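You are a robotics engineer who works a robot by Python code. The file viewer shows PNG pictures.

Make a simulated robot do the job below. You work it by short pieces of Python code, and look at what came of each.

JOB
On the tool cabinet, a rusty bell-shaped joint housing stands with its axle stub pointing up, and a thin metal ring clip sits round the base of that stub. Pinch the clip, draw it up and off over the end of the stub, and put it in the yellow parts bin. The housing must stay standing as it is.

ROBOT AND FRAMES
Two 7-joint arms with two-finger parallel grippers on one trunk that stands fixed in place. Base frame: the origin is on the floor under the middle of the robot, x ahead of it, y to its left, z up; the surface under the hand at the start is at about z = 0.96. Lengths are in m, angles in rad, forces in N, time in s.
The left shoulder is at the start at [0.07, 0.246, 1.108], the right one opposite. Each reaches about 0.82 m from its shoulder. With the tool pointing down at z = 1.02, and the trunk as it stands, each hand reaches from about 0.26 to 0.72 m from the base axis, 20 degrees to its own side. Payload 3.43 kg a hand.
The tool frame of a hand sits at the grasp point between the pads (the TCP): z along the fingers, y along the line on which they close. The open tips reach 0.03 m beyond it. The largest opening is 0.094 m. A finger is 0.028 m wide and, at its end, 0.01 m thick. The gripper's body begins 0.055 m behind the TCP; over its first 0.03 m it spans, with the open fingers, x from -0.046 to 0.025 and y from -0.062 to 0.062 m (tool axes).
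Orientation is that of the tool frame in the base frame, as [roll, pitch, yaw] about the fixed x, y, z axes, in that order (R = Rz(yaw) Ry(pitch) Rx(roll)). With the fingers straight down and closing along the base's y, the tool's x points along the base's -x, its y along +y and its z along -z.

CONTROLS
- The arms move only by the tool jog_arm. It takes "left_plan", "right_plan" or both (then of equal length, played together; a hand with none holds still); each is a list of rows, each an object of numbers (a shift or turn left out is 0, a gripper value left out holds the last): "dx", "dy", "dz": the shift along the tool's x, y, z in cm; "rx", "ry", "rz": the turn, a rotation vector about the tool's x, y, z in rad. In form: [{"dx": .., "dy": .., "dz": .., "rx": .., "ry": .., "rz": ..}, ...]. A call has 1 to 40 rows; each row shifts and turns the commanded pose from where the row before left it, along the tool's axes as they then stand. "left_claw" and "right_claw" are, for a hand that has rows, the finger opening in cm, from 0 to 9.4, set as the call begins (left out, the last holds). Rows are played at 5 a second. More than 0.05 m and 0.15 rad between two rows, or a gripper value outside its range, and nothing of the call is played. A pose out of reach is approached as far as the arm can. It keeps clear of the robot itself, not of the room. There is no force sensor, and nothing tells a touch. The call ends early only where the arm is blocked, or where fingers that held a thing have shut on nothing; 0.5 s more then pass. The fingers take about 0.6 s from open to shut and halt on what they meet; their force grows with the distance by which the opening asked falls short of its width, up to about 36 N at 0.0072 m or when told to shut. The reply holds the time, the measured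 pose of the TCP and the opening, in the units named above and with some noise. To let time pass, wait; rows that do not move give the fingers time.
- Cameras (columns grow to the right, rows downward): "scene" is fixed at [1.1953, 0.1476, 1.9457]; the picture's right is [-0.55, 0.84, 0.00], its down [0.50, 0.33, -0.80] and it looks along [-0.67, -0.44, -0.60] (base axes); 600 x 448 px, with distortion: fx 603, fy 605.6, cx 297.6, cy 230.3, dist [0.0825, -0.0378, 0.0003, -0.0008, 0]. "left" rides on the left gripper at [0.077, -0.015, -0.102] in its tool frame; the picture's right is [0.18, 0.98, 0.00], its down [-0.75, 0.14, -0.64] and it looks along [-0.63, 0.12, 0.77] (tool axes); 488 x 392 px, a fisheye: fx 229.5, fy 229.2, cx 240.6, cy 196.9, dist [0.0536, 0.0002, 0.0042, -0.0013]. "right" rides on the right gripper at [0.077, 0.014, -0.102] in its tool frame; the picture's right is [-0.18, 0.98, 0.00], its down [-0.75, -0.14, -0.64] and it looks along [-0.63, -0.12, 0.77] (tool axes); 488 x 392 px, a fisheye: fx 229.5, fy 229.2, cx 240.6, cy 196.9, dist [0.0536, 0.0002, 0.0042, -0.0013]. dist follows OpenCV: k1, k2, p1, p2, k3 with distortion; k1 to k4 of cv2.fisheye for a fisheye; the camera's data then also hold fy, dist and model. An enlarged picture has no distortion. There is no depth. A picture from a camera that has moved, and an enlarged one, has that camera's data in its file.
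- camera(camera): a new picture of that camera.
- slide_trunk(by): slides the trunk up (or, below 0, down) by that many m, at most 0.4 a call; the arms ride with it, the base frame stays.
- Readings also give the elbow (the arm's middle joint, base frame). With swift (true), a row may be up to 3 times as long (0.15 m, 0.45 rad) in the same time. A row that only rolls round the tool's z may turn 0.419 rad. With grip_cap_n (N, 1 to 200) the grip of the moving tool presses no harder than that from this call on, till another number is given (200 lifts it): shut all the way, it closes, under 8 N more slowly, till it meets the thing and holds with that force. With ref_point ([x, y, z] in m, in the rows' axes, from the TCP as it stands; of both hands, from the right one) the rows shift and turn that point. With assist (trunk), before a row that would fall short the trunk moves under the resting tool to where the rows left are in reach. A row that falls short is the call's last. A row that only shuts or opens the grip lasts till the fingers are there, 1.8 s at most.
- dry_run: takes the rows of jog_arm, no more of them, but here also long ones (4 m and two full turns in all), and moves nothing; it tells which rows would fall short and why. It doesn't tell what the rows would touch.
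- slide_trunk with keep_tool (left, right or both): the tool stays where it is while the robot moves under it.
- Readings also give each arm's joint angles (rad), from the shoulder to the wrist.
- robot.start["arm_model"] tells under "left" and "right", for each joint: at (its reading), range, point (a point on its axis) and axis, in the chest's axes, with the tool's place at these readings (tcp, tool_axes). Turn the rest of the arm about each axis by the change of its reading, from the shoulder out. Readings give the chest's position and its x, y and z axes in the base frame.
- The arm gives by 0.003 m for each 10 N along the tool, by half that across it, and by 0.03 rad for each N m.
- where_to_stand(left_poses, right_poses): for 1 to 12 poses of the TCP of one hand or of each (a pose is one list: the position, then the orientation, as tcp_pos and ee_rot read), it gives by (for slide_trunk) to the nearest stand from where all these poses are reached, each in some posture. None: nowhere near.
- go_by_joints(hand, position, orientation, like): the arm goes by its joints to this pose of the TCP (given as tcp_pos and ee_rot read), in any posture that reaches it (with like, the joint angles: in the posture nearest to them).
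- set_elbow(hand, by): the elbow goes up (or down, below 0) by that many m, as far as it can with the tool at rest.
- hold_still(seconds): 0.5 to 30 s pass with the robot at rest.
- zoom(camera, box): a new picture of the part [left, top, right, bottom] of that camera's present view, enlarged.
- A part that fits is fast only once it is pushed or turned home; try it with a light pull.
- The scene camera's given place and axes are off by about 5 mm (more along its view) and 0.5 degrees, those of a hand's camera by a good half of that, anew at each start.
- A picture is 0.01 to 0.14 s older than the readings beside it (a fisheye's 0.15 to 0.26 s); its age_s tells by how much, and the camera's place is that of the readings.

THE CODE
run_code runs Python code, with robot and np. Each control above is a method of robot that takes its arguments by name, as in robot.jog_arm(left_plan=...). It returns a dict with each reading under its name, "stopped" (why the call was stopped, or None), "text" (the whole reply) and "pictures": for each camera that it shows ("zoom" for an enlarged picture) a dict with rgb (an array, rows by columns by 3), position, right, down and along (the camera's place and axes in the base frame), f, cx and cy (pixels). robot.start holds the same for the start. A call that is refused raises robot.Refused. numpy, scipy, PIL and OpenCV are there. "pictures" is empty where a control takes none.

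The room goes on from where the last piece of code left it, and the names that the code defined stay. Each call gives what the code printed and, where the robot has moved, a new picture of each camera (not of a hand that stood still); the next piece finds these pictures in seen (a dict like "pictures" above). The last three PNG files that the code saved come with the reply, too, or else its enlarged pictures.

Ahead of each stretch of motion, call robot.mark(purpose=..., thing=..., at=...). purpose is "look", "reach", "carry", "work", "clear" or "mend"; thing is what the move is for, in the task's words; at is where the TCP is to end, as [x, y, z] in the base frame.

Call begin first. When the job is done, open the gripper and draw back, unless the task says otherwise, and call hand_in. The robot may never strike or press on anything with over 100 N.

Request:
begin()

```text
The code runs in /workdir/runs/start0.
time_s: 0.0
left_tcp_pos: [0.3556, -0.0375, 1.3042]
left_ee_rot: [-3.137, -0.001, -3.141]
left_gripper_width: 0.0941
left_joint angles: [2.852, -0.019, 1.033, 1.134, 0.602, -2.314, 1.801]
left_elbow: [0.1687, 0.212, 1.3793]
right_tcp_pos: [0.3624, -0.461, 1.344]
right_ee_rot: [-3.141, 0.001, -3.141]
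right_gripper_width: 0.094
right_joint angles: [2.813, -0.148, -1.115, 1.121, 2.471, 2.597, 1.154]
right_elbow: [0.1732, -0.2298, 1.3774]
trunk travel left (down, up): [-0.688, 0.152]
chest position: [0.0007, 0.0002, 1.1072]
chest axes: [[1.0, -0.0002, -0.0001], [0.0002, 1.0, 0.0001], [0.0001, -0.0001, 1.0]]
at 0 s; pictures: scene, right, left
```

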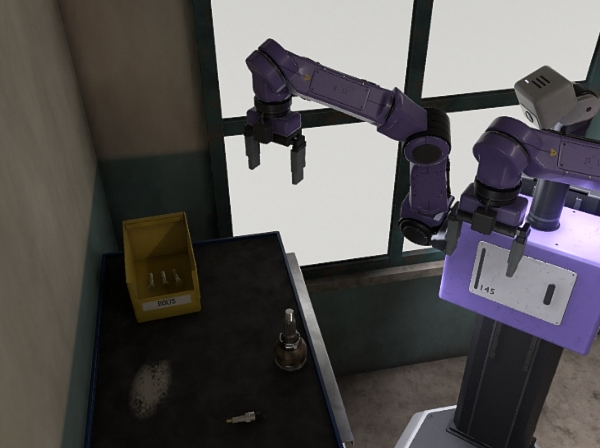

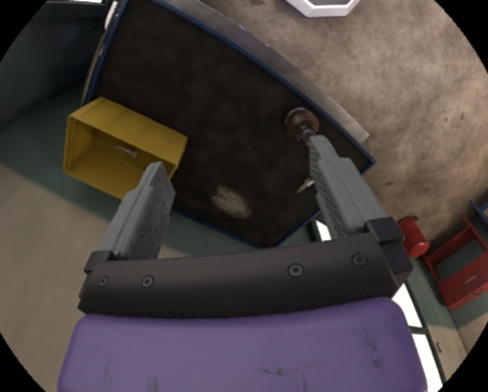

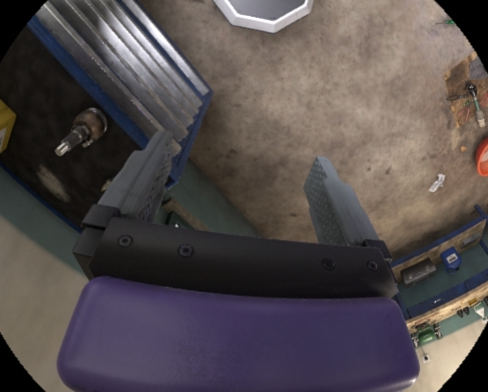

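```python
from PIL import Image
import cv2
print(robot.start.keys())
for k,p in robot.start['pictures'].items():
    print(k,{a:b for a,b in p.items() if a!='rgb'})
print(robot.start['arm_model'])
zs=robot.zoom(camera='scene',box=[250,300,330,380])
zr=robot.zoom(camera='right',box=[272,95,332,155])
zl=robot.zoom(camera='left',box=[45,95,115,165])
for n,z in (('zs',zs),('zr',zr),('zl',zl)):
    p=z['pictures']['zoom']; print(n,p['rgb'].shape,{a:b for a,b in p.items() if a!='rgb'})
    Image.fromarray(p['rgb']).save(n+'.png')
```

```text
dict_keys(['stopped', 'text', 'time_s', 'left_tcp_pos', 'left_ee_rot', 'left_gripper_width', 'left_joint angles', 'left_elbow', 'right_tcp_pos', 'right_ee_rot', 'right_gripper_width', 'right_joint angles', 'right_elbow', 'trunk travel left (down, up)', 'chest position', 'chest axes', 'pictures', 'arm_model'])
scene {'position': array([1.1953, 0.1476, 1.9457]), 'right': array([-0.5489,  0.8359,  0.    ]), 'down': array([ 0.4994,  0.328 , -0.8019]), 'along': array([-0.6703, -0.4402, -0.5974]), 'f': 603.0, 'cx': 297.6, 'cy': 230.3, 'fy': 605.6, 'dist': array([ 0.0825, -0.0378,  0.0003, -0.0008,  0.    ]), 'model': 'radial', 'age_s': 0.11}
right {'position': array([ 0.2877, -0.447 ,  1.4459]), 'right': array([1.827e-01, 9.832e-01, 3.000e-04]), 'down': array([ 0.7536, -0.1402,  0.6423]), 'along': array([ 0.6315, -0.1172, -0.7665]), 'f': 229.5, 'cx': 240.6, 'cy': 196.9, 'fy': 229.2, 'dist': array([ 0.0536,  0.0002,  0.0042, -0.0013]), 'model': 'fisheye', 'age_s': 0.156}
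left {'position': array([ 0.278 , -0.052 ,  1.4072]), 'right': array([-1.836e-01,  9.830e-01, -6.000e-04]), 'down': array([0.7537, 0.1412, 0.6419]), 'along': array([ 0.6311,  0.1174, -0.7668]), 'f': 229.5, 'cx': 240.6, 'cy': 196.9, 'fy': 229.2, 'dist': array([ 0.0536,  0.0002,  0.0042, -0.0013]), 'model': 'fisheye', 'age_s': 0.253}
{'left': {'at': [2.85152, -0.01885, 1.03358, 1.13411, 0.60266, -2.31361, 1.80118], 'range': [[-1.15192, 2.96706], [-0.40143, 2.56563], [-2.56563, 2.56563], [0.03491, 2.51327], [-2.86234, 2.86234], [-2.86234, 2.86234], [-3.00197, 3.00197]], 'point': [[0.0699, 0.1772, 0.0001], [0.0699, 0.2464, 0.0], [0.0947, 0.2448, 0.0833], [0.1671, 0.2155, 0.2726], [0.2287, 0.1416, 0.3281], [0.3563, -0.0372, 0.3869], [0.3564, -0.0373, 0.3319]], 'axis': [[0.0, -1.0, 0.0001], [-0.9582, 0.0, 0.2859], [-0.2859, 0.0187, -0.9581], [0.826, 0.5116, -0.2365], [-0.561, 0.7864, -0.2586], [-0.8436, 0.1983, 0.499], [-0.001, 0.0013, 1.0]], 'slides': [False, False, False, False, False, False, False], 'tcp': [0.3565, -0.0375, 0.1969], 'tool_axes': [[-1.0, -0.0001, -0.001], [-0.0001, 1.0, -0.0013], [0.001, -0.0013, -1.0]]}, 'right': {'at': [2.8133, -0.14783, -1.11509, 1.1212, 2.47139, 2.59688, 1.15296], 'range': [[-1.15192, 2.96706], [-0.40143, 2.56563], [-2.56563, 2.56563], [0.03491, 2.51327], [-2.86234, 2.86234], [-2.86234, 2.86234], [-3.00197, 3.00197]], 'point': [[0.0699, -0.1769, 0.0001], [0.0699, -0.2461, 0.0001], [0.0976, -0.2333, 0.0814], [0.1758, -0.2298, 0.2707], [0.2375, -0.2932, 0.3379], [0.3631, -0.4605, 0.427], [0.3631, -0.4606, 0.372]], 'axis': [[0.0, -1.0, 0.0001], [0.9466, 0.0, -0.3223], [0.3188, 0.1474, 0.9363], [0.8291, 0.4353, -0.3508], [0.5522, -0.7358, 0.392], [0.7918, -0.3516, -0.4994], [0.0007, -0.0006, -1.0]], 'slides': [False, False, False, False, False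, False, False], 'tcp': [0.3632, -0.4606, 0.237], 'tool_axes': [[-1.0, 0.0, -0.0007], [0.0, 1.0, -0.0006], [0.0007, -0.0006, -1.0]]}}
zs (447, 600, 3) {'position': array([1.1953, 0.1476, 1.9457]), 'right': array([-0.5489,  0.8359,  0.    ]), 'down': array([ 0.4994,  0.328 , -0.8019]), 'along': array([-0.6703, -0.4402, -0.5974]), 'f': 3410.8, 'cx': 342.7, 'cy': -392.0, 'age_s': 0.11}
zr (488, 488, 3) {'position': array([ 0.2877, -0.447 ,  1.4459]), 'right': array([1.827e-01, 9.832e-01, 3.000e-04]), 'down': array([ 0.7536, -0.1402,  0.6423]), 'along': array([ 0.6315, -0.1172, -0.7665]), 'f': 1580.3, 'cx': -215.8, 'cy': 781.0, 'age_s': 0.156}
zl (488, 488, 3) {'position': array([ 0.278 , -0.052 ,  1.4072]), 'right': array([-1.836e-01,  9.830e-01, -6.000e-04]), 'down': array([0.7537, 0.1412, 0.6419]), 'along': array([ 0.6311,  0.1174, -0.7668]), 'f': 875.2, 'cx': 1014.3, 'cy': 575.3, 'age_s': 0.253}
at 0 s; pictures: zs.png, zr.png, zl.png
```

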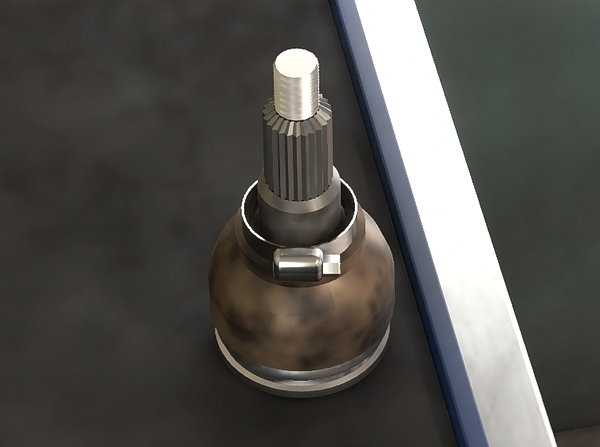

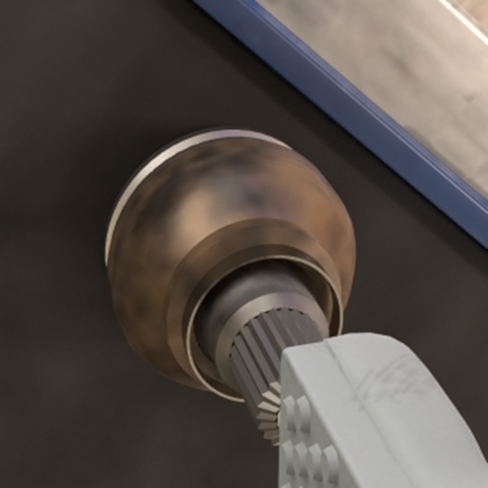

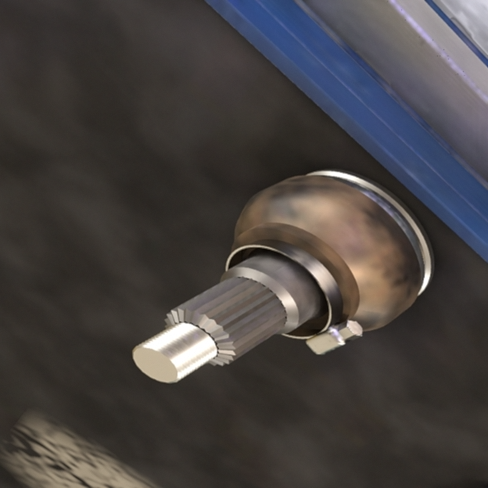

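```python
def ray(p,u,v):
    m=p.get('model')
    fy=p.get('fy',p['f'])
    K=np.array([[p['f'],0,p['cx']],[0,fy,p['cy']],[0,0,1.]])
    pt=np.array([[[u,v]]],float)
    if m=='fisheye': x,y=cv2.fisheye.undistortPoints(pt,K,np.array(p['dist']))[0,0]
    elif m=='radial': x,y=cv2.undistortPoints(pt,K,np.array(p['dist']))[0,0]
    else: x,y=(u-p['cx'])/p['f'],(v-p['cy'])/fy
    d=x*p['right']+y*p['down']+p['along']
    return np.array(p['position']),d/np.linalg.norm(d)
def proj(p,X):
    X=np.atleast_2d(X)-p['position']
    c=np.stack([X@p['right'],X@p['down'],X@p['along']],1)
    m=p.get('model'); fy=p.get('fy',p['f'])
    K=np.array([[p['f'],0,p['cx']],[0,fy,p['cy']],[0,0,1.]])
    if m=='fisheye': return cv2.fisheye.projectPoints(c[None],np.zeros(3),np.zeros(3),K,np.array(p['dist']))[0][0]
    if m=='radial': return cv2.projectPoints(c,np.zeros(3),np.zeros(3),K,np.array(p['dist']))[0][:,0]
    return np.stack([c[:,0]/c[:,2]*p['f']+p['cx'],c[:,1]/c[:,2]*fy+p['cy']],1)
def tri(*rs):
    A=np.zeros((3,3));b=np.zeros(3)
    for o,d in rs:
        M=np.eye(3)-np.outer(d,d);A+=M;b+=M@o
    X=np.linalg.solve(A,b)
    return X,[float(np.linalg.norm(np.cross(X-o,d))) for o,d in rs]
def onz(r,z):
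    o,d=r; return o+d*(z-o[2])/d[2]
PS,PR,PL=[z['pictures']['zoom'] for z in (zs,zr,zl)]
print('top',tri(ray(PS,296,63),ray(PL,154,364)))
print('ring top c',tri(ray(PS,299,209),ray(PL,278,292),ray(PR,265,329)))
print('screw',tri(ray(PS,332,264),ray(PL,351,330)))
zs2=robot.zoom(camera='scene',box=[274,325,306,357])
zb=robot.zoom(camera='scene',box=[100,200,230,330])
zb2=robot.zoom(camera='right',box=[55,85,195,215])
for n,z in (('zs2',zs2),('zb',zb),('zb2',zb2)):
    p=z['pictures']['zoom']
    Image.fromarray(p['rgb']).save(n+'.png')
```

```text
top (array([ 0.48381436, -0.33974031,  1.10578963]), [0.0008581178808032853, 0.0008581178808033066])
ring top c (array([ 0.48785772, -0.34420126,  1.03214145]), [0.006908258240044262, 0.0013967378305494449, 0.007949997591849561])
screw (array([ 0.49915983, -0.31492033,  1.03250505]), [0.0010440860263258179, 0.0010440860263258662])
at 0 s; pictures: zs2.png, zb.png, zb2.png
```

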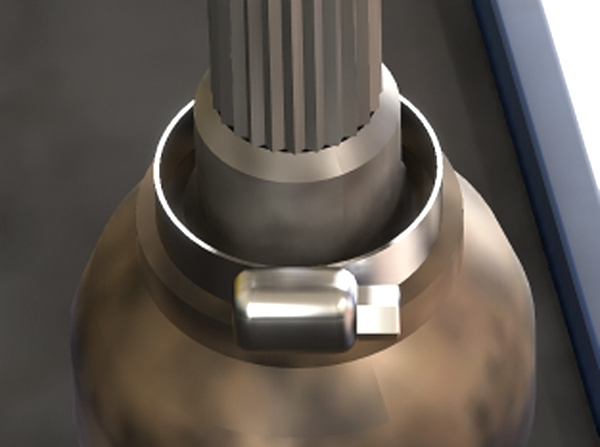

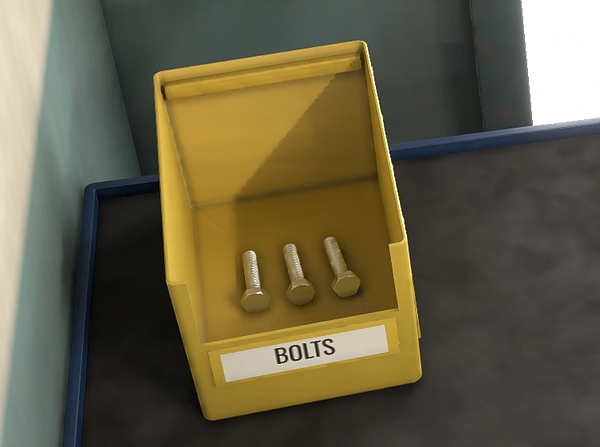

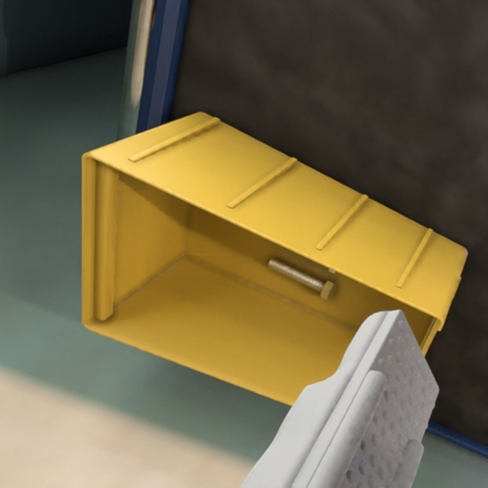

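```python
print('ring L/R',tri(ray(PL,278,292),ray(PR,265,329)))
print('ring S/L',tri(ray(PL,278,292),ray(PS,299,209)))
print('ring S/R',tri(ray(PR,265,329),ray(PS,299,209)))
zf=robot.zoom(camera='scene',box=[225,100,325,195])
zf2=robot.zoom(camera='scene',box=[430,185,545,285])
zl2=robot.zoom(camera='left',box=[52,104,110,160])
for n,z in (('zf',zf),('zf2',zf2),('zl2',zl2)):
    p=z['pictures']['zoom']
    im=Image.fromarray(p['rgb']); im.resize((im.width*2,im.height*2),Image.LANCZOS).save(n+'.png')
```

```text
ring L/R (array([ 0.49353345, -0.34909019,  1.02509649]), [0.0026993522672506235, 0.002699352267250533])
ring S/L (array([ 0.48490373, -0.33896038,  1.03463591]), [0.0015421210108571804, 0.0015421210108573513])
ring S/R (array([ 0.48838067, -0.34439472,  1.0334834 ]), [0.007386292326604994, 0.007386292326604851])
at 0 s; pictures: zf.png, zf2.png, zl2.png
```

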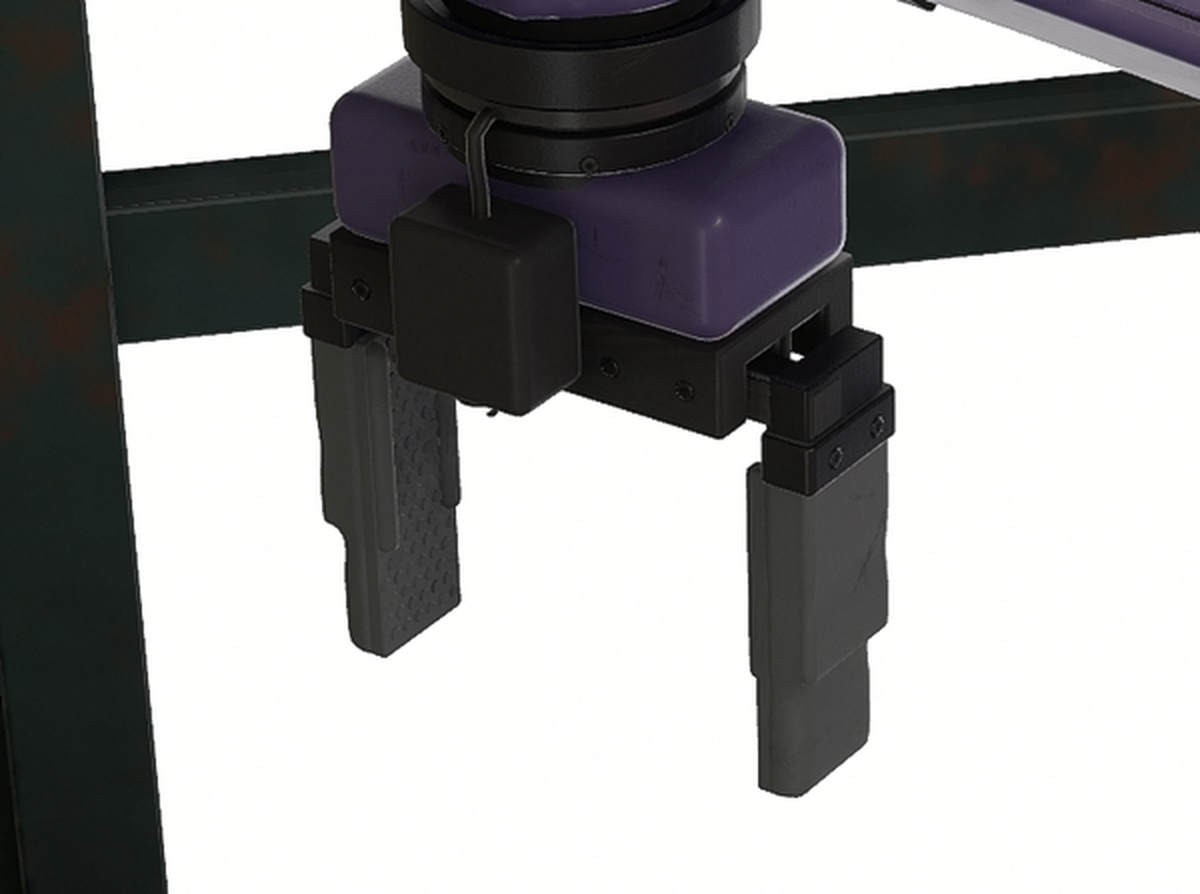

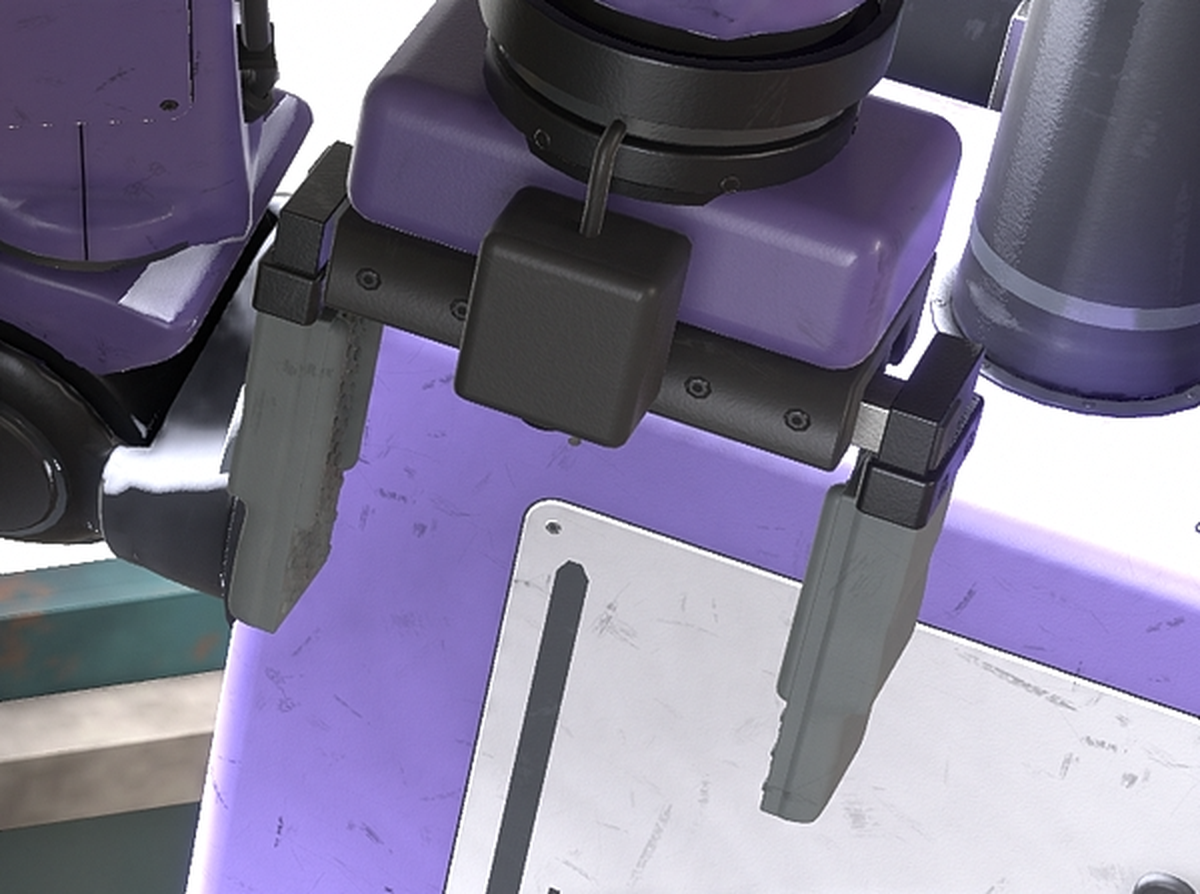

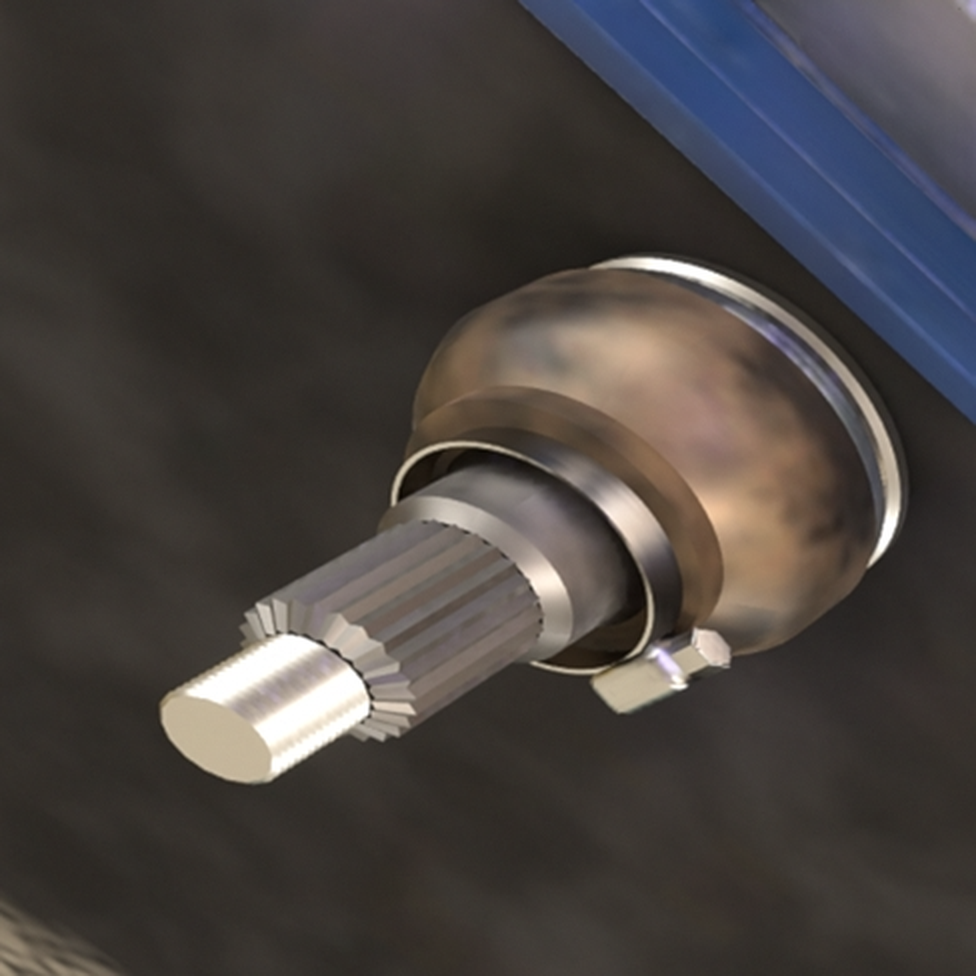

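```python
from scipy.spatial.transform import Rotation as Rot
from scipy.optimize import least_squares
PB,PB2,PF,PF2,PL2,PS2=[z['pictures']['zoom'] for z in (zb,zb2,zf,zf2,zl2,zs2)]
def pose(r,h='right'):
    return np.array(r[h+'_tcp_pos']),Rot.from_euler('xyz',r[h+'_ee_rot']).as_matrix()
for h,P in (('right',PF),('left',PF2)):
    t,R=pose(robot.start,h)
    for sx in (-1,1):
        for sy in (-1,1):
            print(h,sx,sy,(proj(P,t+R@np.array([sx*.014,sy*.047,.03]))*2).round(0), proj(robot.start['pictures'][h],t+R@np.array([sx*.014,sy*.047,.03])).round(1))
for n,a,b in (('btr',(365,41),(83,154)),('btl',(155,73),(82,325)),('ftr',(405,243),(443,320)),('bfr',(422,380),(468,249))):
    print(n,tri(ray(PB,*a),ray(PB2,*b)))
f1=robot.zoom(camera='right',box=[135,150,195,210])
f2=robot.zoom(camera='right',box=[290,125,350,185])
f3=robot.zoom(camera='scene',box=[215,400,275,440])
for n,z in (('f1',f1),('f2',f2),('f3',f3)):
    p=z['pictures']['zoom']
    im=Image.fromarray(p['rgb']); im.resize((im.width*2,im.height*2),Image.LANCZOS).save(n+'.png')
print(f1.keys())
```

```text
right -1 -1 [[349. 674.]] [[180.6 184.3]]
right -1 1 [[716. 805.]] [[311.  164.3]]
right 1 -1 [[428. 617.]] [[167.1 151.3]]
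right 1 1 [[792. 744.]] [[310.3 127. ]]
left -1 -1 [[236. 661.]] [[170.9 167.2]]
left -1 1 [[710. 838.]] [[299.3 186.3]]
left 1 -1 [[290. 586.]] [[171.6 130.8]]
left 1 1 [[758. 757.]] [[312.6 154.2]]
btr (array([ 0.32869456, -0.76009276,  1.09782901]), [0.007190949392102897, 0.007190949392103071])
btl (array([ 0.43483364, -0.85887352,  1.09418331]), [0.006021946808010042, 0.006021946808010264])
ftr (array([ 0.47930334, -0.59420014,  1.09227914]), [0.007121604350708936, 0.007121604350708909])
bfr (array([ 0.47868464, -0.59728793,  0.97014086]), [0.007838649920793682, 0.007838649920793457])
dict_keys(['stopped', 'text', '7.22 times; it has an f, cx and cy of its own', 'pictures'])
at 0 s; pictures: f1.png, f2.png, f3.png
```

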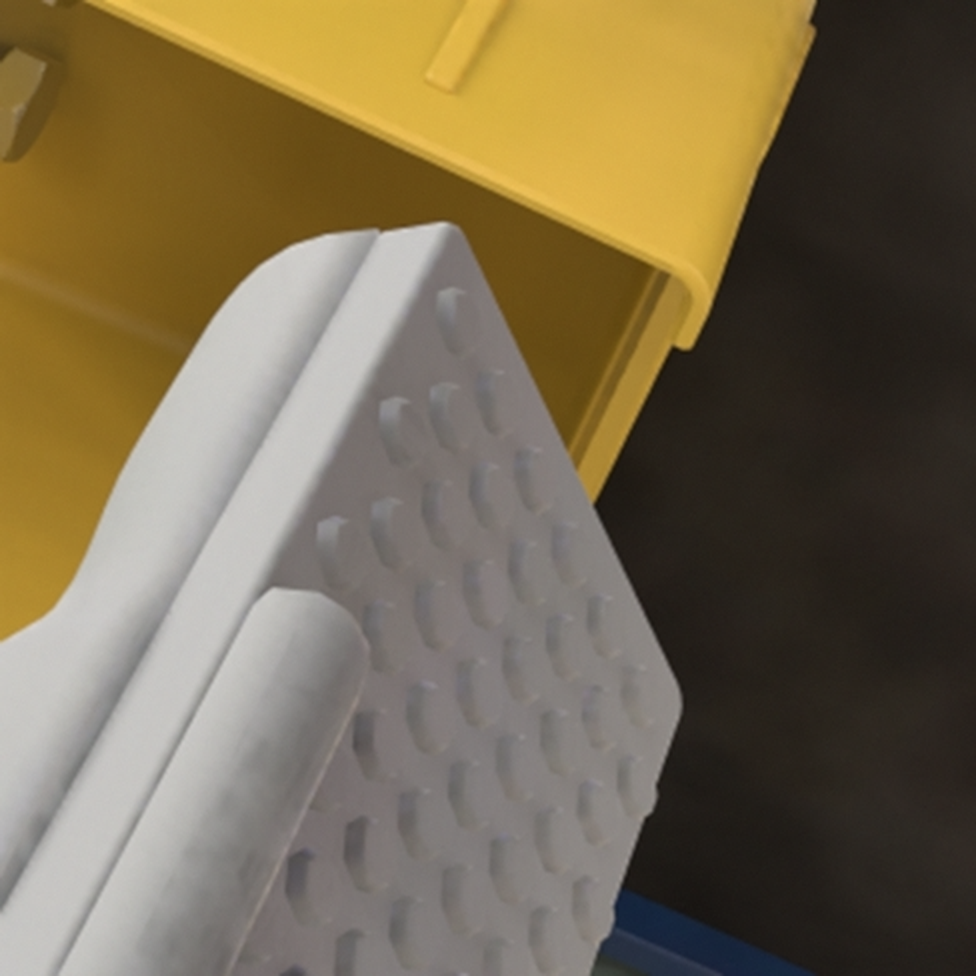

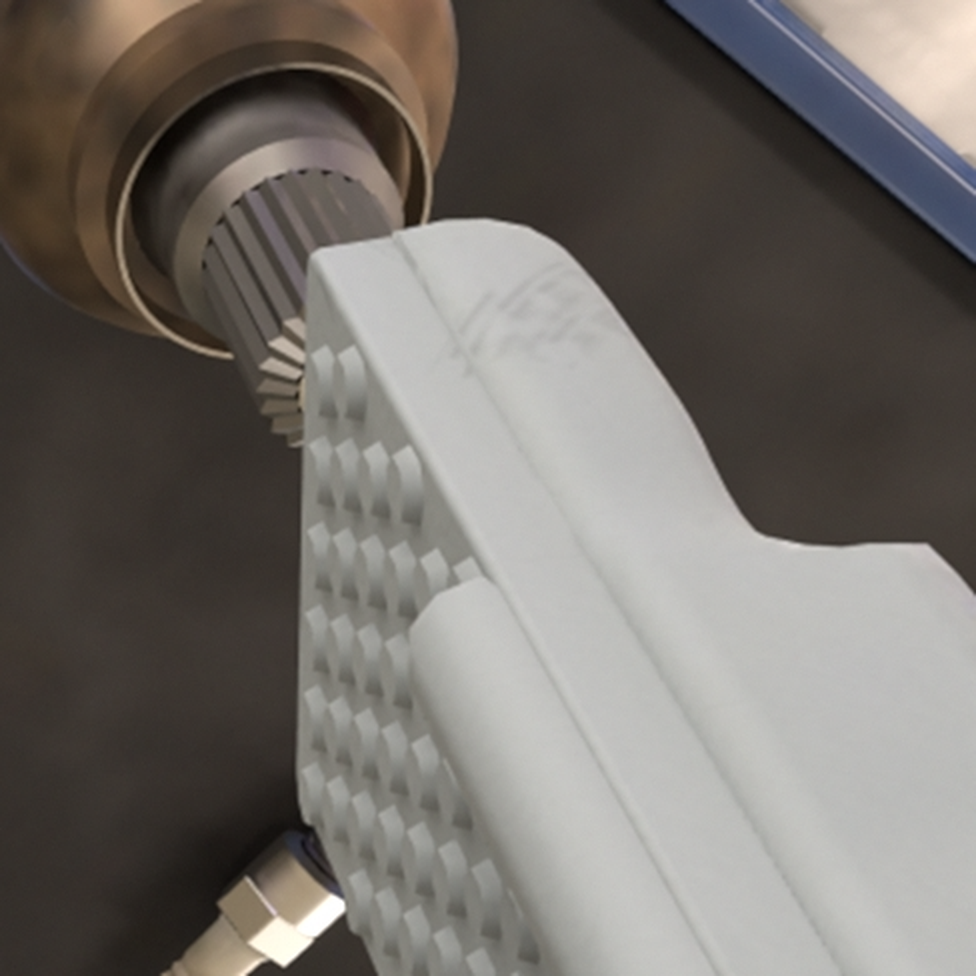

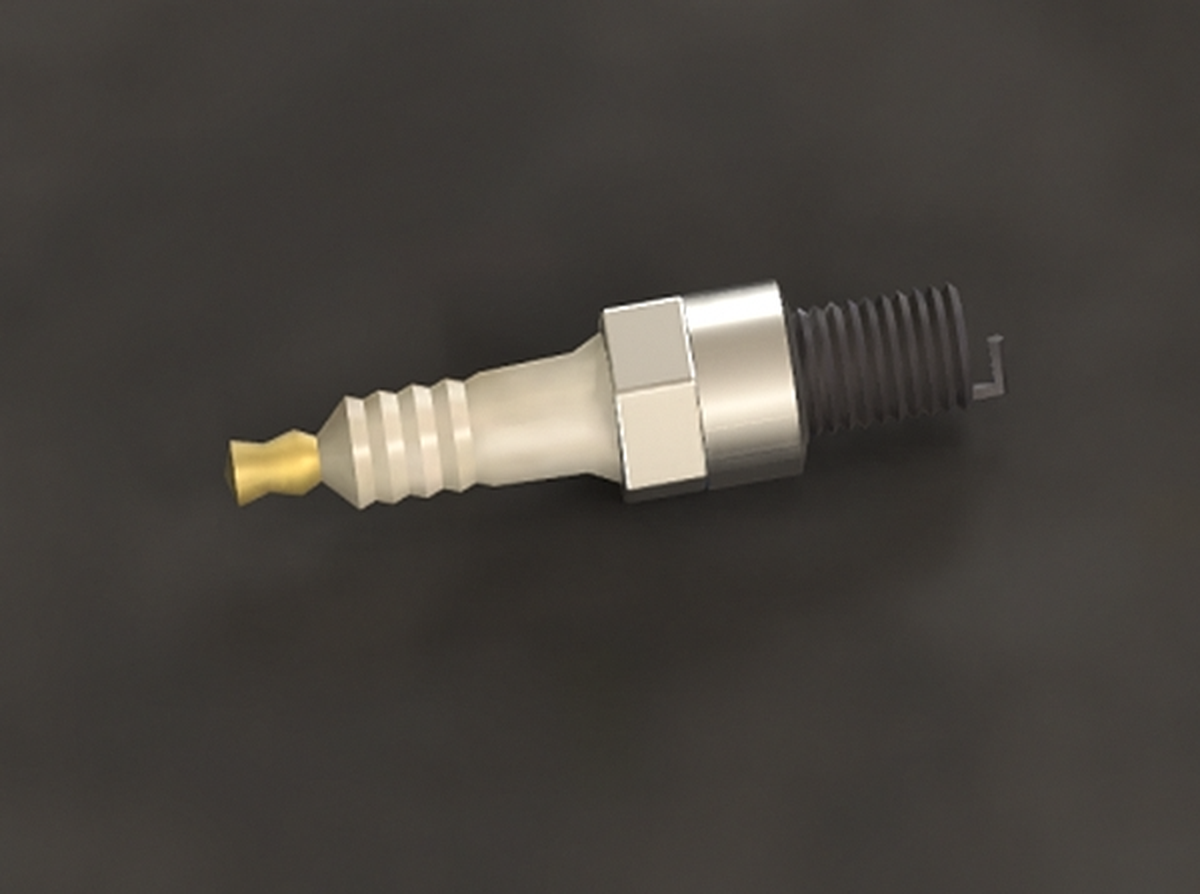

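```python
F1,F2,F3=[z['pictures']['zoom'] for z in (f1,f2,f3)]
def zoom(cam,box,name,s=2):
    p=robot.zoom(camera=cam,box=box)['pictures']['zoom']
    im=Image.fromarray(p['rgb']); im.resize((im.width*s,im.height*s),Image.LANCZOS).save(name+'.png')
    return p
G1=zoom('left',[140,120,200,180],'g1')
G2=zoom('left',[285,145,345,205],'g2')
G3=zoom('right',[280,160,325,205],'g3')
for p in (PR,PB2,F1,F2,G3,PL,PL2,G1,G2): print(p['position'],p['along'])
```

```text
[ 0.2877 -0.447   1.4459] [ 0.6315 -0.1172 -0.7665]
[ 0.2877 -0.447   1.4459] [ 0.6315 -0.1172 -0.7665]
[ 0.2877 -0.447   1.4459] [ 0.6315 -0.1172 -0.7665]
[ 0.2877 -0.447   1.4459] [ 0.6315 -0.1172 -0.7665]
[ 0.2877 -0.447   1.4459] [ 0.6315 -0.1172 -0.7665]
[ 0.278  -0.052   1.4072] [ 0.6311  0.1174 -0.7668]
[ 0.278  -0.052   1.4072] [ 0.6311  0.1174 -0.7668]
[ 0.278  -0.052   1.4072] [ 0.6311  0.1174 -0.7668]
[ 0.278  -0.052   1.4072] [ 0.6311  0.1174 -0.7668]
at 0 s; pictures: g1.png, g2.png, g3.png
```

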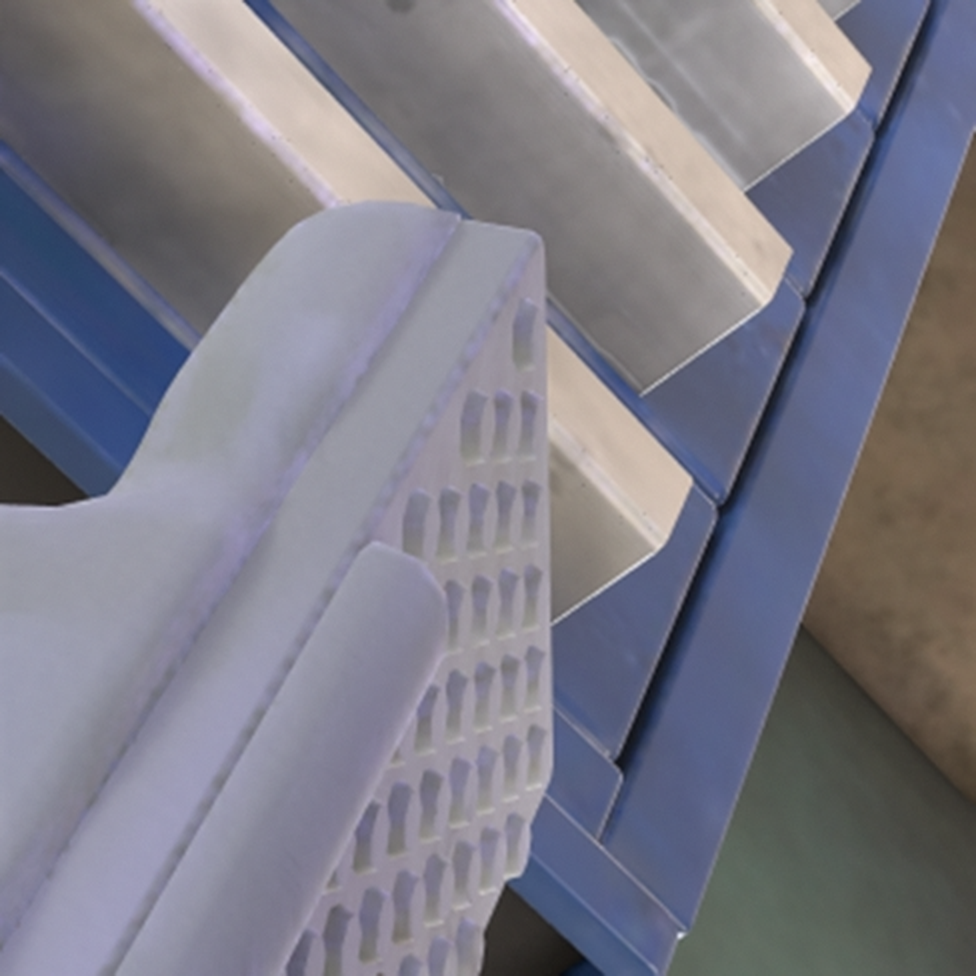

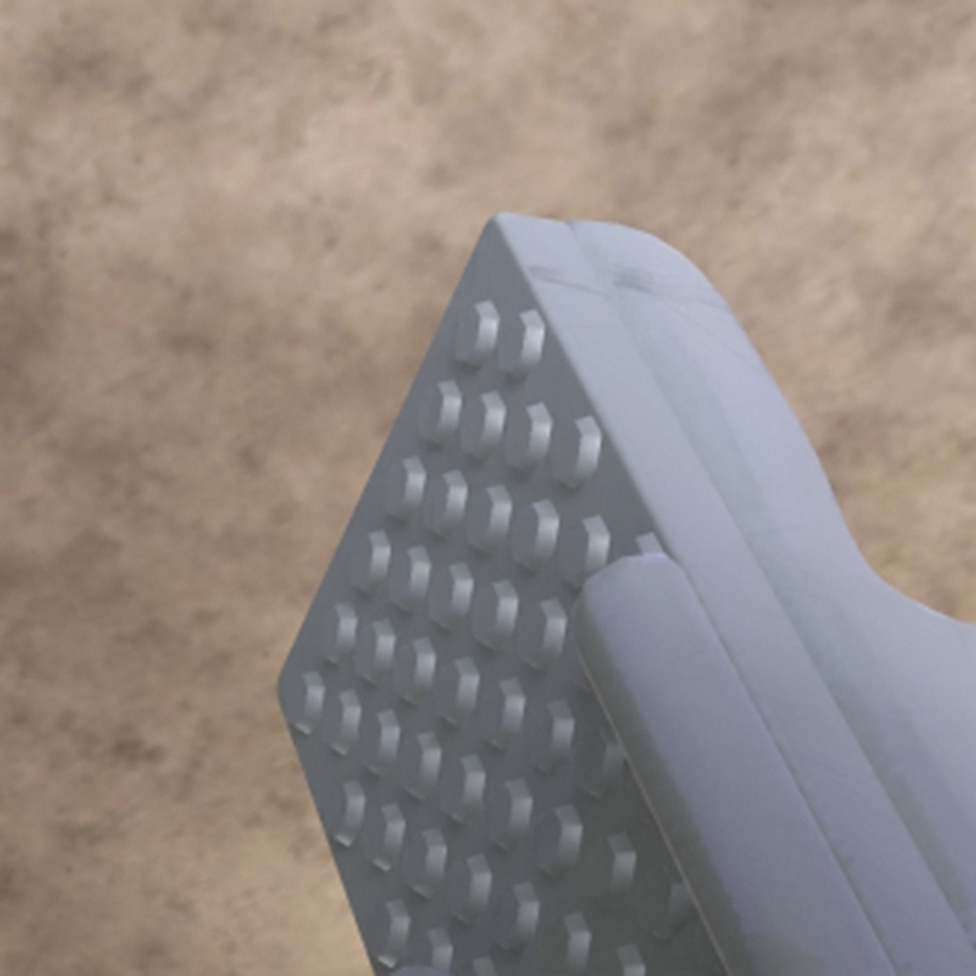

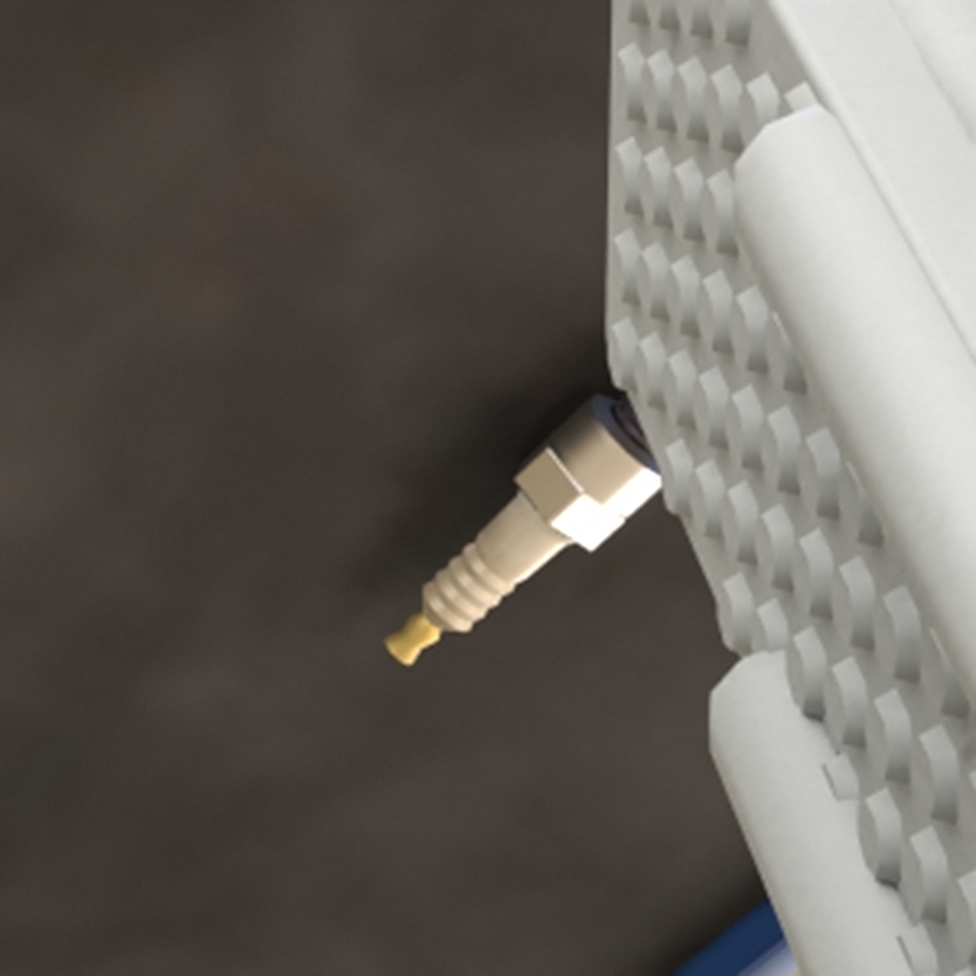

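```python
def corr(p,c):
    q=dict(p); M=np.stack([p['right'],p['down'],p['along']],1)
    q['position']=p['position']+M@c[:3]
    M2=M@Rot.from_rotvec(c[3:]).as_matrix()
    q['right'],q['down'],q['along']=M2.T
    return q
def h2(u,v): return ((u+.5)/2-.5,(v+.5)/2-.5)
poses={'r0':pose(robot.start,'right'),'l0':pose(robot.start,'left')}
# tip obs: cam, pic, pose key, sx, sy, half-opening, uv
tips=[('r',F1,'r0',1,-1,.047,h2(455,221)),('r',F1,'r0',-1,-1,.047,h2(685,698)),('r',F2,'r0',1,1,.047,h2(309,250)),('r',F2,'r0',-1,1,.047,h2(297,800)),
('l',G1,'l0',1,-1,.047,h2(543,231)),('l',G1,'l0',-1,-1,.047,h2(553,782)),('l',G2,'l0',1,1,.047,h2(493,211)),('l',G2,'l0',-1,1,.047,h2(275,688)),
('s',PF,'r0',-1,-1,.047,h2(386,658)),('s',PF,'r0',1,-1,.047,h2(461,603)),('s',PF,'r0',-1,1,.047,h2(759,790)),
('s',PF2,'l0',-1,-1,.047,h2(274,633)),('s',PF2,'l0',-1,1,.047,h2(761,810))]
pts={'top':[('s',PS,(296,63)),('l',PL2,h2(216,740))],
'ring':[('s',PS,(299.5,209.5)),('l',PL2,h2(522,557)),('r',PR,(265,329))],
'btr':[('s',PB,(365,41)),('r',PB2,(83,154))],'btl':[('s',PB,(155,73)),('r',PB2,(82,325))],
'ftr':[('s',PB,(405,243)),('r',PB2,(443,320))],'bfr':[('s',PB,(422,380)),('r',PB2,(468,249))],
'plug':[('s',F3,h2(234,472)),('r',G3,h2(398,654))]}
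def bundle():
    names=list(pts)
    X0=[tri(*[ray(p,*uv) for c,p,uv in pts[n]])[0] for n in names]
    def unpack(x): return {'s':x[0:6],'r':x[6:12],'l':x[12:18]},x[18:21],dict(zip(names,x[21:].reshape(-1,3)))
    def res(x):
        C,g,X=unpack(x); r=[]
        r+=list(C['s']/[.005,.005,.01,.009,.009,.009])
        for k in 'rl': r+=list(C[k]/[.003,.003,.005,.006,.006,.006])
        r+=list(g/[.001,.001,.0005])
        for c,p,k,sx,sy,ho,uv in tips:
            t,R=poses[k]; P=t+R@np.array([sx*(.014+g[0]),sy*(ho+g[1]),.03+g[2]])
            o,d=ray(corr(p,C[c]),*uv); r+=list(np.cross(P-o,d)/(.0008 if c!=k[0] else .0003))
        for n in names:
            for c,p,uv in pts[n]:
                o,d=ray(corr(p,C[c]),*uv); r+=list(np.cross(X[n]-o,d)/(.0015 if n[0] in 'bf' else .0007))
        return np.array(r)
    s=least_squares(res,np.r_[np.zeros(21),np.ravel(X0)],x_scale=.003)
    C,g,X=unpack(s.x); sd=np.sqrt(np.diag(np.linalg.inv(s.jac.T@s.jac)))
    print('cost',s.cost,'g',g)
    for k in C: print(k,C[k])
    for n,e in zip(names,sd[21:].reshape(-1,3)): print(n,X[n],e)
    return C,g,X
np.set_printoptions(precision=4,suppress=True)
C,g,X=bundle()
for h in ('right','left'):
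    t,R=pose(robot.start,h); print(R.T@(robot.start['pictures'][h]['position']-t))
```

```text
cost 6.925706230987305 g [-0.0002  0.0007 -0.0002]
s [ 0.0004  0.0033 -0.0002 -0.0002 -0.0074  0.0061]
r [ 0.0019 -0.0068  0.0021  0.001   0.0024 -0.0028]
l [-0.0018 -0.0007  0.0013  0.0006 -0.      0.0003]
top [ 0.4883 -0.3475  1.0993] [0.001  0.001  0.0014]
ring [ 0.4888 -0.3472  1.0265] [0.0011 0.001  0.0014]
btr [ 0.3279 -0.7716  1.0853] [0.0019 0.0033 0.003 ]
btl [ 0.4365 -0.8708  1.0832] [0.0018 0.0034 0.0026]
ftr [ 0.4813 -0.5993  1.0834] [0.0015 0.0018 0.0022]
bfr [ 0.4805 -0.6027  0.9607] [0.0017 0.0021 0.0028]
plug [ 0.6846 -0.3608  0.9677] [0.0014 0.0014 0.0021]
[ 0.0746  0.014  -0.102 ]
[ 0.0777 -0.0149 -0.1029]
at 0 s; pictures: none, as the robot has not moved
```

```python
cS=lambda p:corr(p,C['s']); cR=lambda p:corr(p,C['r']); cL=lambda p:corr(p,C['l'])
for uv in ((256,305),(300,296),(346,290),(250,251),(290,244),(329,237)): print('bolt',onz(ray(cS(PB),*uv),0.97))
for uv in ((195,207),(375,178)): print('floor back',onz(ray(cS(PB),*uv),0.964))
print('ftl',onz(ray(cS(PB),170,283),1.0835))
print('bfl',onz(ray(cS(PB),205,420),0.961))
blk=onz(ray(cS(PS2),295,310),1.0225); rc=onz(ray(cS(PS2),298,169),1.0265); print(blk,rc,np.degrees(np.arctan2(*(blk-rc)[[1,0]])))
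print('dia',np.linalg.norm(onz(ray(cS(PS2),154,169),1.0265)-onz(ray(cS(PS2),443,169),1.0265)))
r=robot.camera(camera='right'); print(r['text'], r['pictures']['right']['position'])
def Rd(yaw): return Rot.from_euler('z',yaw).as_matrix()@np.diag([-1.,1,-1])
def eul(R): return list(Rot.from_matrix(R).as_euler('xyz'))
ps=[[0.4888,-0.3472,1.0505]+eul(Rd(np.radians(33))),[0.4888,-0.3472,1.16]+eul(Rd(np.radians(33))),[0.505,-0.68,1.15]+eul(Rd(np.radians(48))),[0.505,-0.68,1.0]+eul(Rd(np.radians(48)))]
for p in ps: print(robot.where_to_stand(right_poses=[p])['text'])
print(robot.where_to_stand(right_poses=ps)['text'])
```

```text
bolt [ 0.4934 -0.741   0.97  ]
bolt [ 0.4699 -0.7218  0.97  ]
bolt [ 0.4478 -0.699   0.97  ]
bolt [ 0.4539 -0.7854  0.97  ]
bolt [ 0.4327 -0.7667  0.97  ]
bolt [ 0.4117 -0.7484  0.97  ]
floor back [ 0.4351 -0.861   0.964 ]
floor back [ 0.3371 -0.7719  0.964 ]
ftl [ 0.5897 -0.6966  1.0835]
bfl [ 0.5868 -0.6977  0.961 ]
[ 0.5083 -0.3349  1.0225] [ 0.4884 -0.3477  1.0265] 32.80662805897988
dia 0.04213136422872306
taken [ 0.2877 -0.447   1.4459]
by: 0.0
by: 0.0
by: None
by: None
by: None
at 0 s; pictures: scene
```

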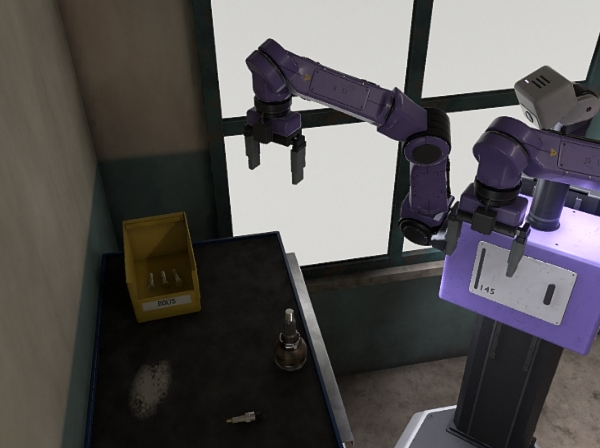

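```python
from scipy.spatial.transform import Slerp
def rows_from(start,way):
    t,R=start; out=[]
    for t2,R2 in way:
        d=R.T@(t2-t)*100; w=Rot.from_matrix(R.T@R2).as_rotvec()
        out.append(dict(zip(('dx','dy','dz','rx','ry','rz'),map(float,np.r_[d,w])))); t,R=t2,R2
    return out
def ease(n): 
    s=np.arange(1,n+1)/n; return s*s*(3-2*s)
def bez(P,s):
    P=[np.array(p,float) for p in P]
    while len(P)>1: P=[a+(b-a)*s for a,b in zip(P,P[1:])]
    return P[0]
def slerp(R0,R1,s): return Slerp([0,1],Rot.from_matrix([R0,R1]))(float(np.clip(s,0,1))).as_matrix()
O=np.array([0.481,-0.600,0]); az=np.radians(48.2); U=np.array([np.cos(az),np.sin(az),0]); N=np.array([np.sin(az),-np.cos(az),0]); Z=np.array([0,0,1.])
def Rbin(lean): return Rot.from_rotvec(-U*np.radians(lean)).as_matrix()@Rd(az)
print(Rbin(10)[:,2]@N)
for lean,n in ((0,.062),(6,.073),(10,.081),(14,.09)):
    R=Rbin(lean); tip=O-.05*U+n*N+.975*Z; t=tip-.03*R[:,2]
    w=t-.19*R[:,2]
    print(lean,n,t,np.linalg.norm(w-[.07,-.246,1.108]),robot.where_to_stand(right_poses=[list(t)+eul(R)])['text'])
cmd=(np.array([0.3636,-0.4608,1.344]),Rd(0))
Rg=Rd(np.radians(33)); hov=np.array([0.4888,-0.3472,1.15])
way=[(bez([cmd[0],hov+[-.01,-.01,.10],hov],s),slerp(cmd[1],Rg,s*1.1)) for s in ease(10)]
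print(robot.dry_run(right_plan=rows_from(cmd,way+[(hov-[0,0,.1],Rg)]))['text'])
print([round(np.linalg.norm([r['dx'],r['dy'],r['dz']]),1) for r in rows_from(cmd,way)])
```

```text
0.17364817766693036
0 0.062 [ 0.4939 -0.6786  1.005 ] 0.6118790027639682 by: None
6 0.073 [ 0.4998 -0.6838  1.0048] 0.5998598652880827 by: 0.1
10 0.081 [ 0.5042 -0.6878  1.0045] 0.5924393199868373 by: 0.1
14 0.09 [ 0.5094 -0.6924  1.0041] 0.5860471465385155 by: 0.1
every row is in reach
[np.float64(1.0), np.float64(2.6), np.float64(3.6), np.float64(4.1), np.float64(4.0), np.float64(3.6), np.float64(3.1), np.float64(2.4), np.float64(1.6), np.float64(0.6)]
at 0 s; pictures: scene
```

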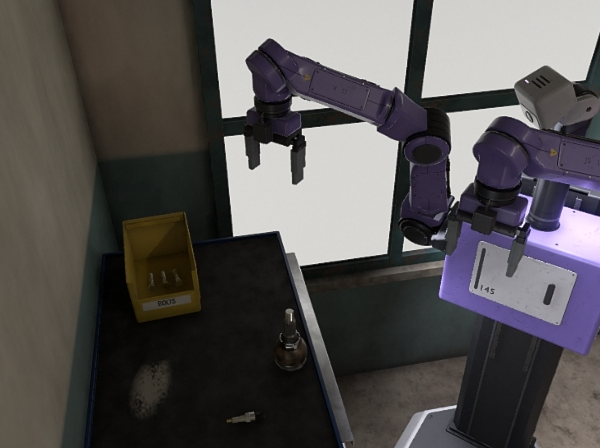

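```python
for lean,n,yaw in ((6,.073,48.2),(10,.081,48.2),(14,.09,48.2),(18,.098,48.2),(14,.09,33)):
    R=Rot.from_rotvec(-U*np.radians(lean)).as_matrix()@Rd(np.radians(yaw)); tip=O-.05*U+n*N+.975*Z; t=tip-.03*R[:,2]
    up=O-.04*U+.05*N+1.13*Z
    w2=way+[(hov-[0,0,.1],Rg),(hov+[0,0,.005],Rg),(up,R),((up+t)/2,R),(t,R)]
    print(lean,n,yaw,robot.dry_run(right_plan=rows_from(cmd,w2))['text'])
```

```text
6 0.073 48.2 every row is in reach
10 0.081 48.2 every row is in reach
14 0.09 48.2 every row is in reach
18 0.098 48.2 every row is in reach
14 0.09 33 every row is in reach
at 0 s; pictures: scene
```

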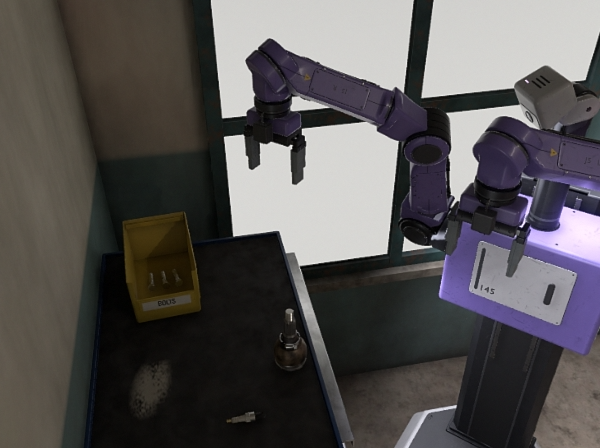

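```python
pre=np.array([0.4888,-0.3472,1.078])
P=[cmd[0],np.array([.47,-.364,1.28]),pre+[0,0,.15],pre+[0,0,.08],pre]
way=[(bez(P,s),slerp(cmd[1],Rg,s*1.4)) for s in ease(13)]
for t,R in way: print(t)
def go(way,**k):
    global cmd
    r=robot.jog_arm(right_plan=rows_from(cmd,way),**k); cmd=way[-1]
    print(r['stopped'],r['time_s'],'tcp',r['right_tcp_pos'],r['right_ee_rot'],'w',r['right_gripper_width'],'cmd',cmd[0],np.array(eul(cmd[1])),r['right_joint angles'],r['chest position'])
    return r
robot.mark(purpose='reach',thing='ring clip',at=list(map(float,pre)))
r1=go(way,right_claw=6.2)
A1=zoom('scene',[255,290,325,375],'a1')
A2=zoom('right',[175,85,305,215],'a2')
A3=zoom('left',[35,95,115,170],'a3')
print(A2['position'],r1['pictures'].keys())
```

```text
[ 0.3706 -0.4544  1.3397]
[ 0.3887 -0.438   1.3279]
[ 0.4122 -0.4166  1.3104]
[ 0.4359 -0.3951  1.2886]
[ 0.4561 -0.3768  1.2635]
[ 0.4709 -0.3633  1.2359]
[ 0.4804 -0.3548  1.2065]
[ 0.4855 -0.3502  1.1764]
[ 0.4878 -0.3481  1.1469]
[ 0.4886 -0.3474  1.1201]
[ 0.4888 -0.3472  1.0981]
[ 0.4888 -0.3472  1.0834]
[ 0.4888 -0.3472  1.078 ]
None 3.2 tcp [0.4875, -0.3487, 1.08] [-3.141, -0.001, -2.564] w 0.0621 cmd [ 0.4888 -0.3472  1.078 ] [-3.1416  0.     -2.5656] [2.85, 0.037, -0.253, 1.691, 2.793, 1.372, 1.908] [0.0006, 0.0004, 1.1073]
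[ 0.4148 -0.3776  1.1815] dict_keys([])
at 3 s; pictures: scene, right, a1.png, a2.png, a3.png
```

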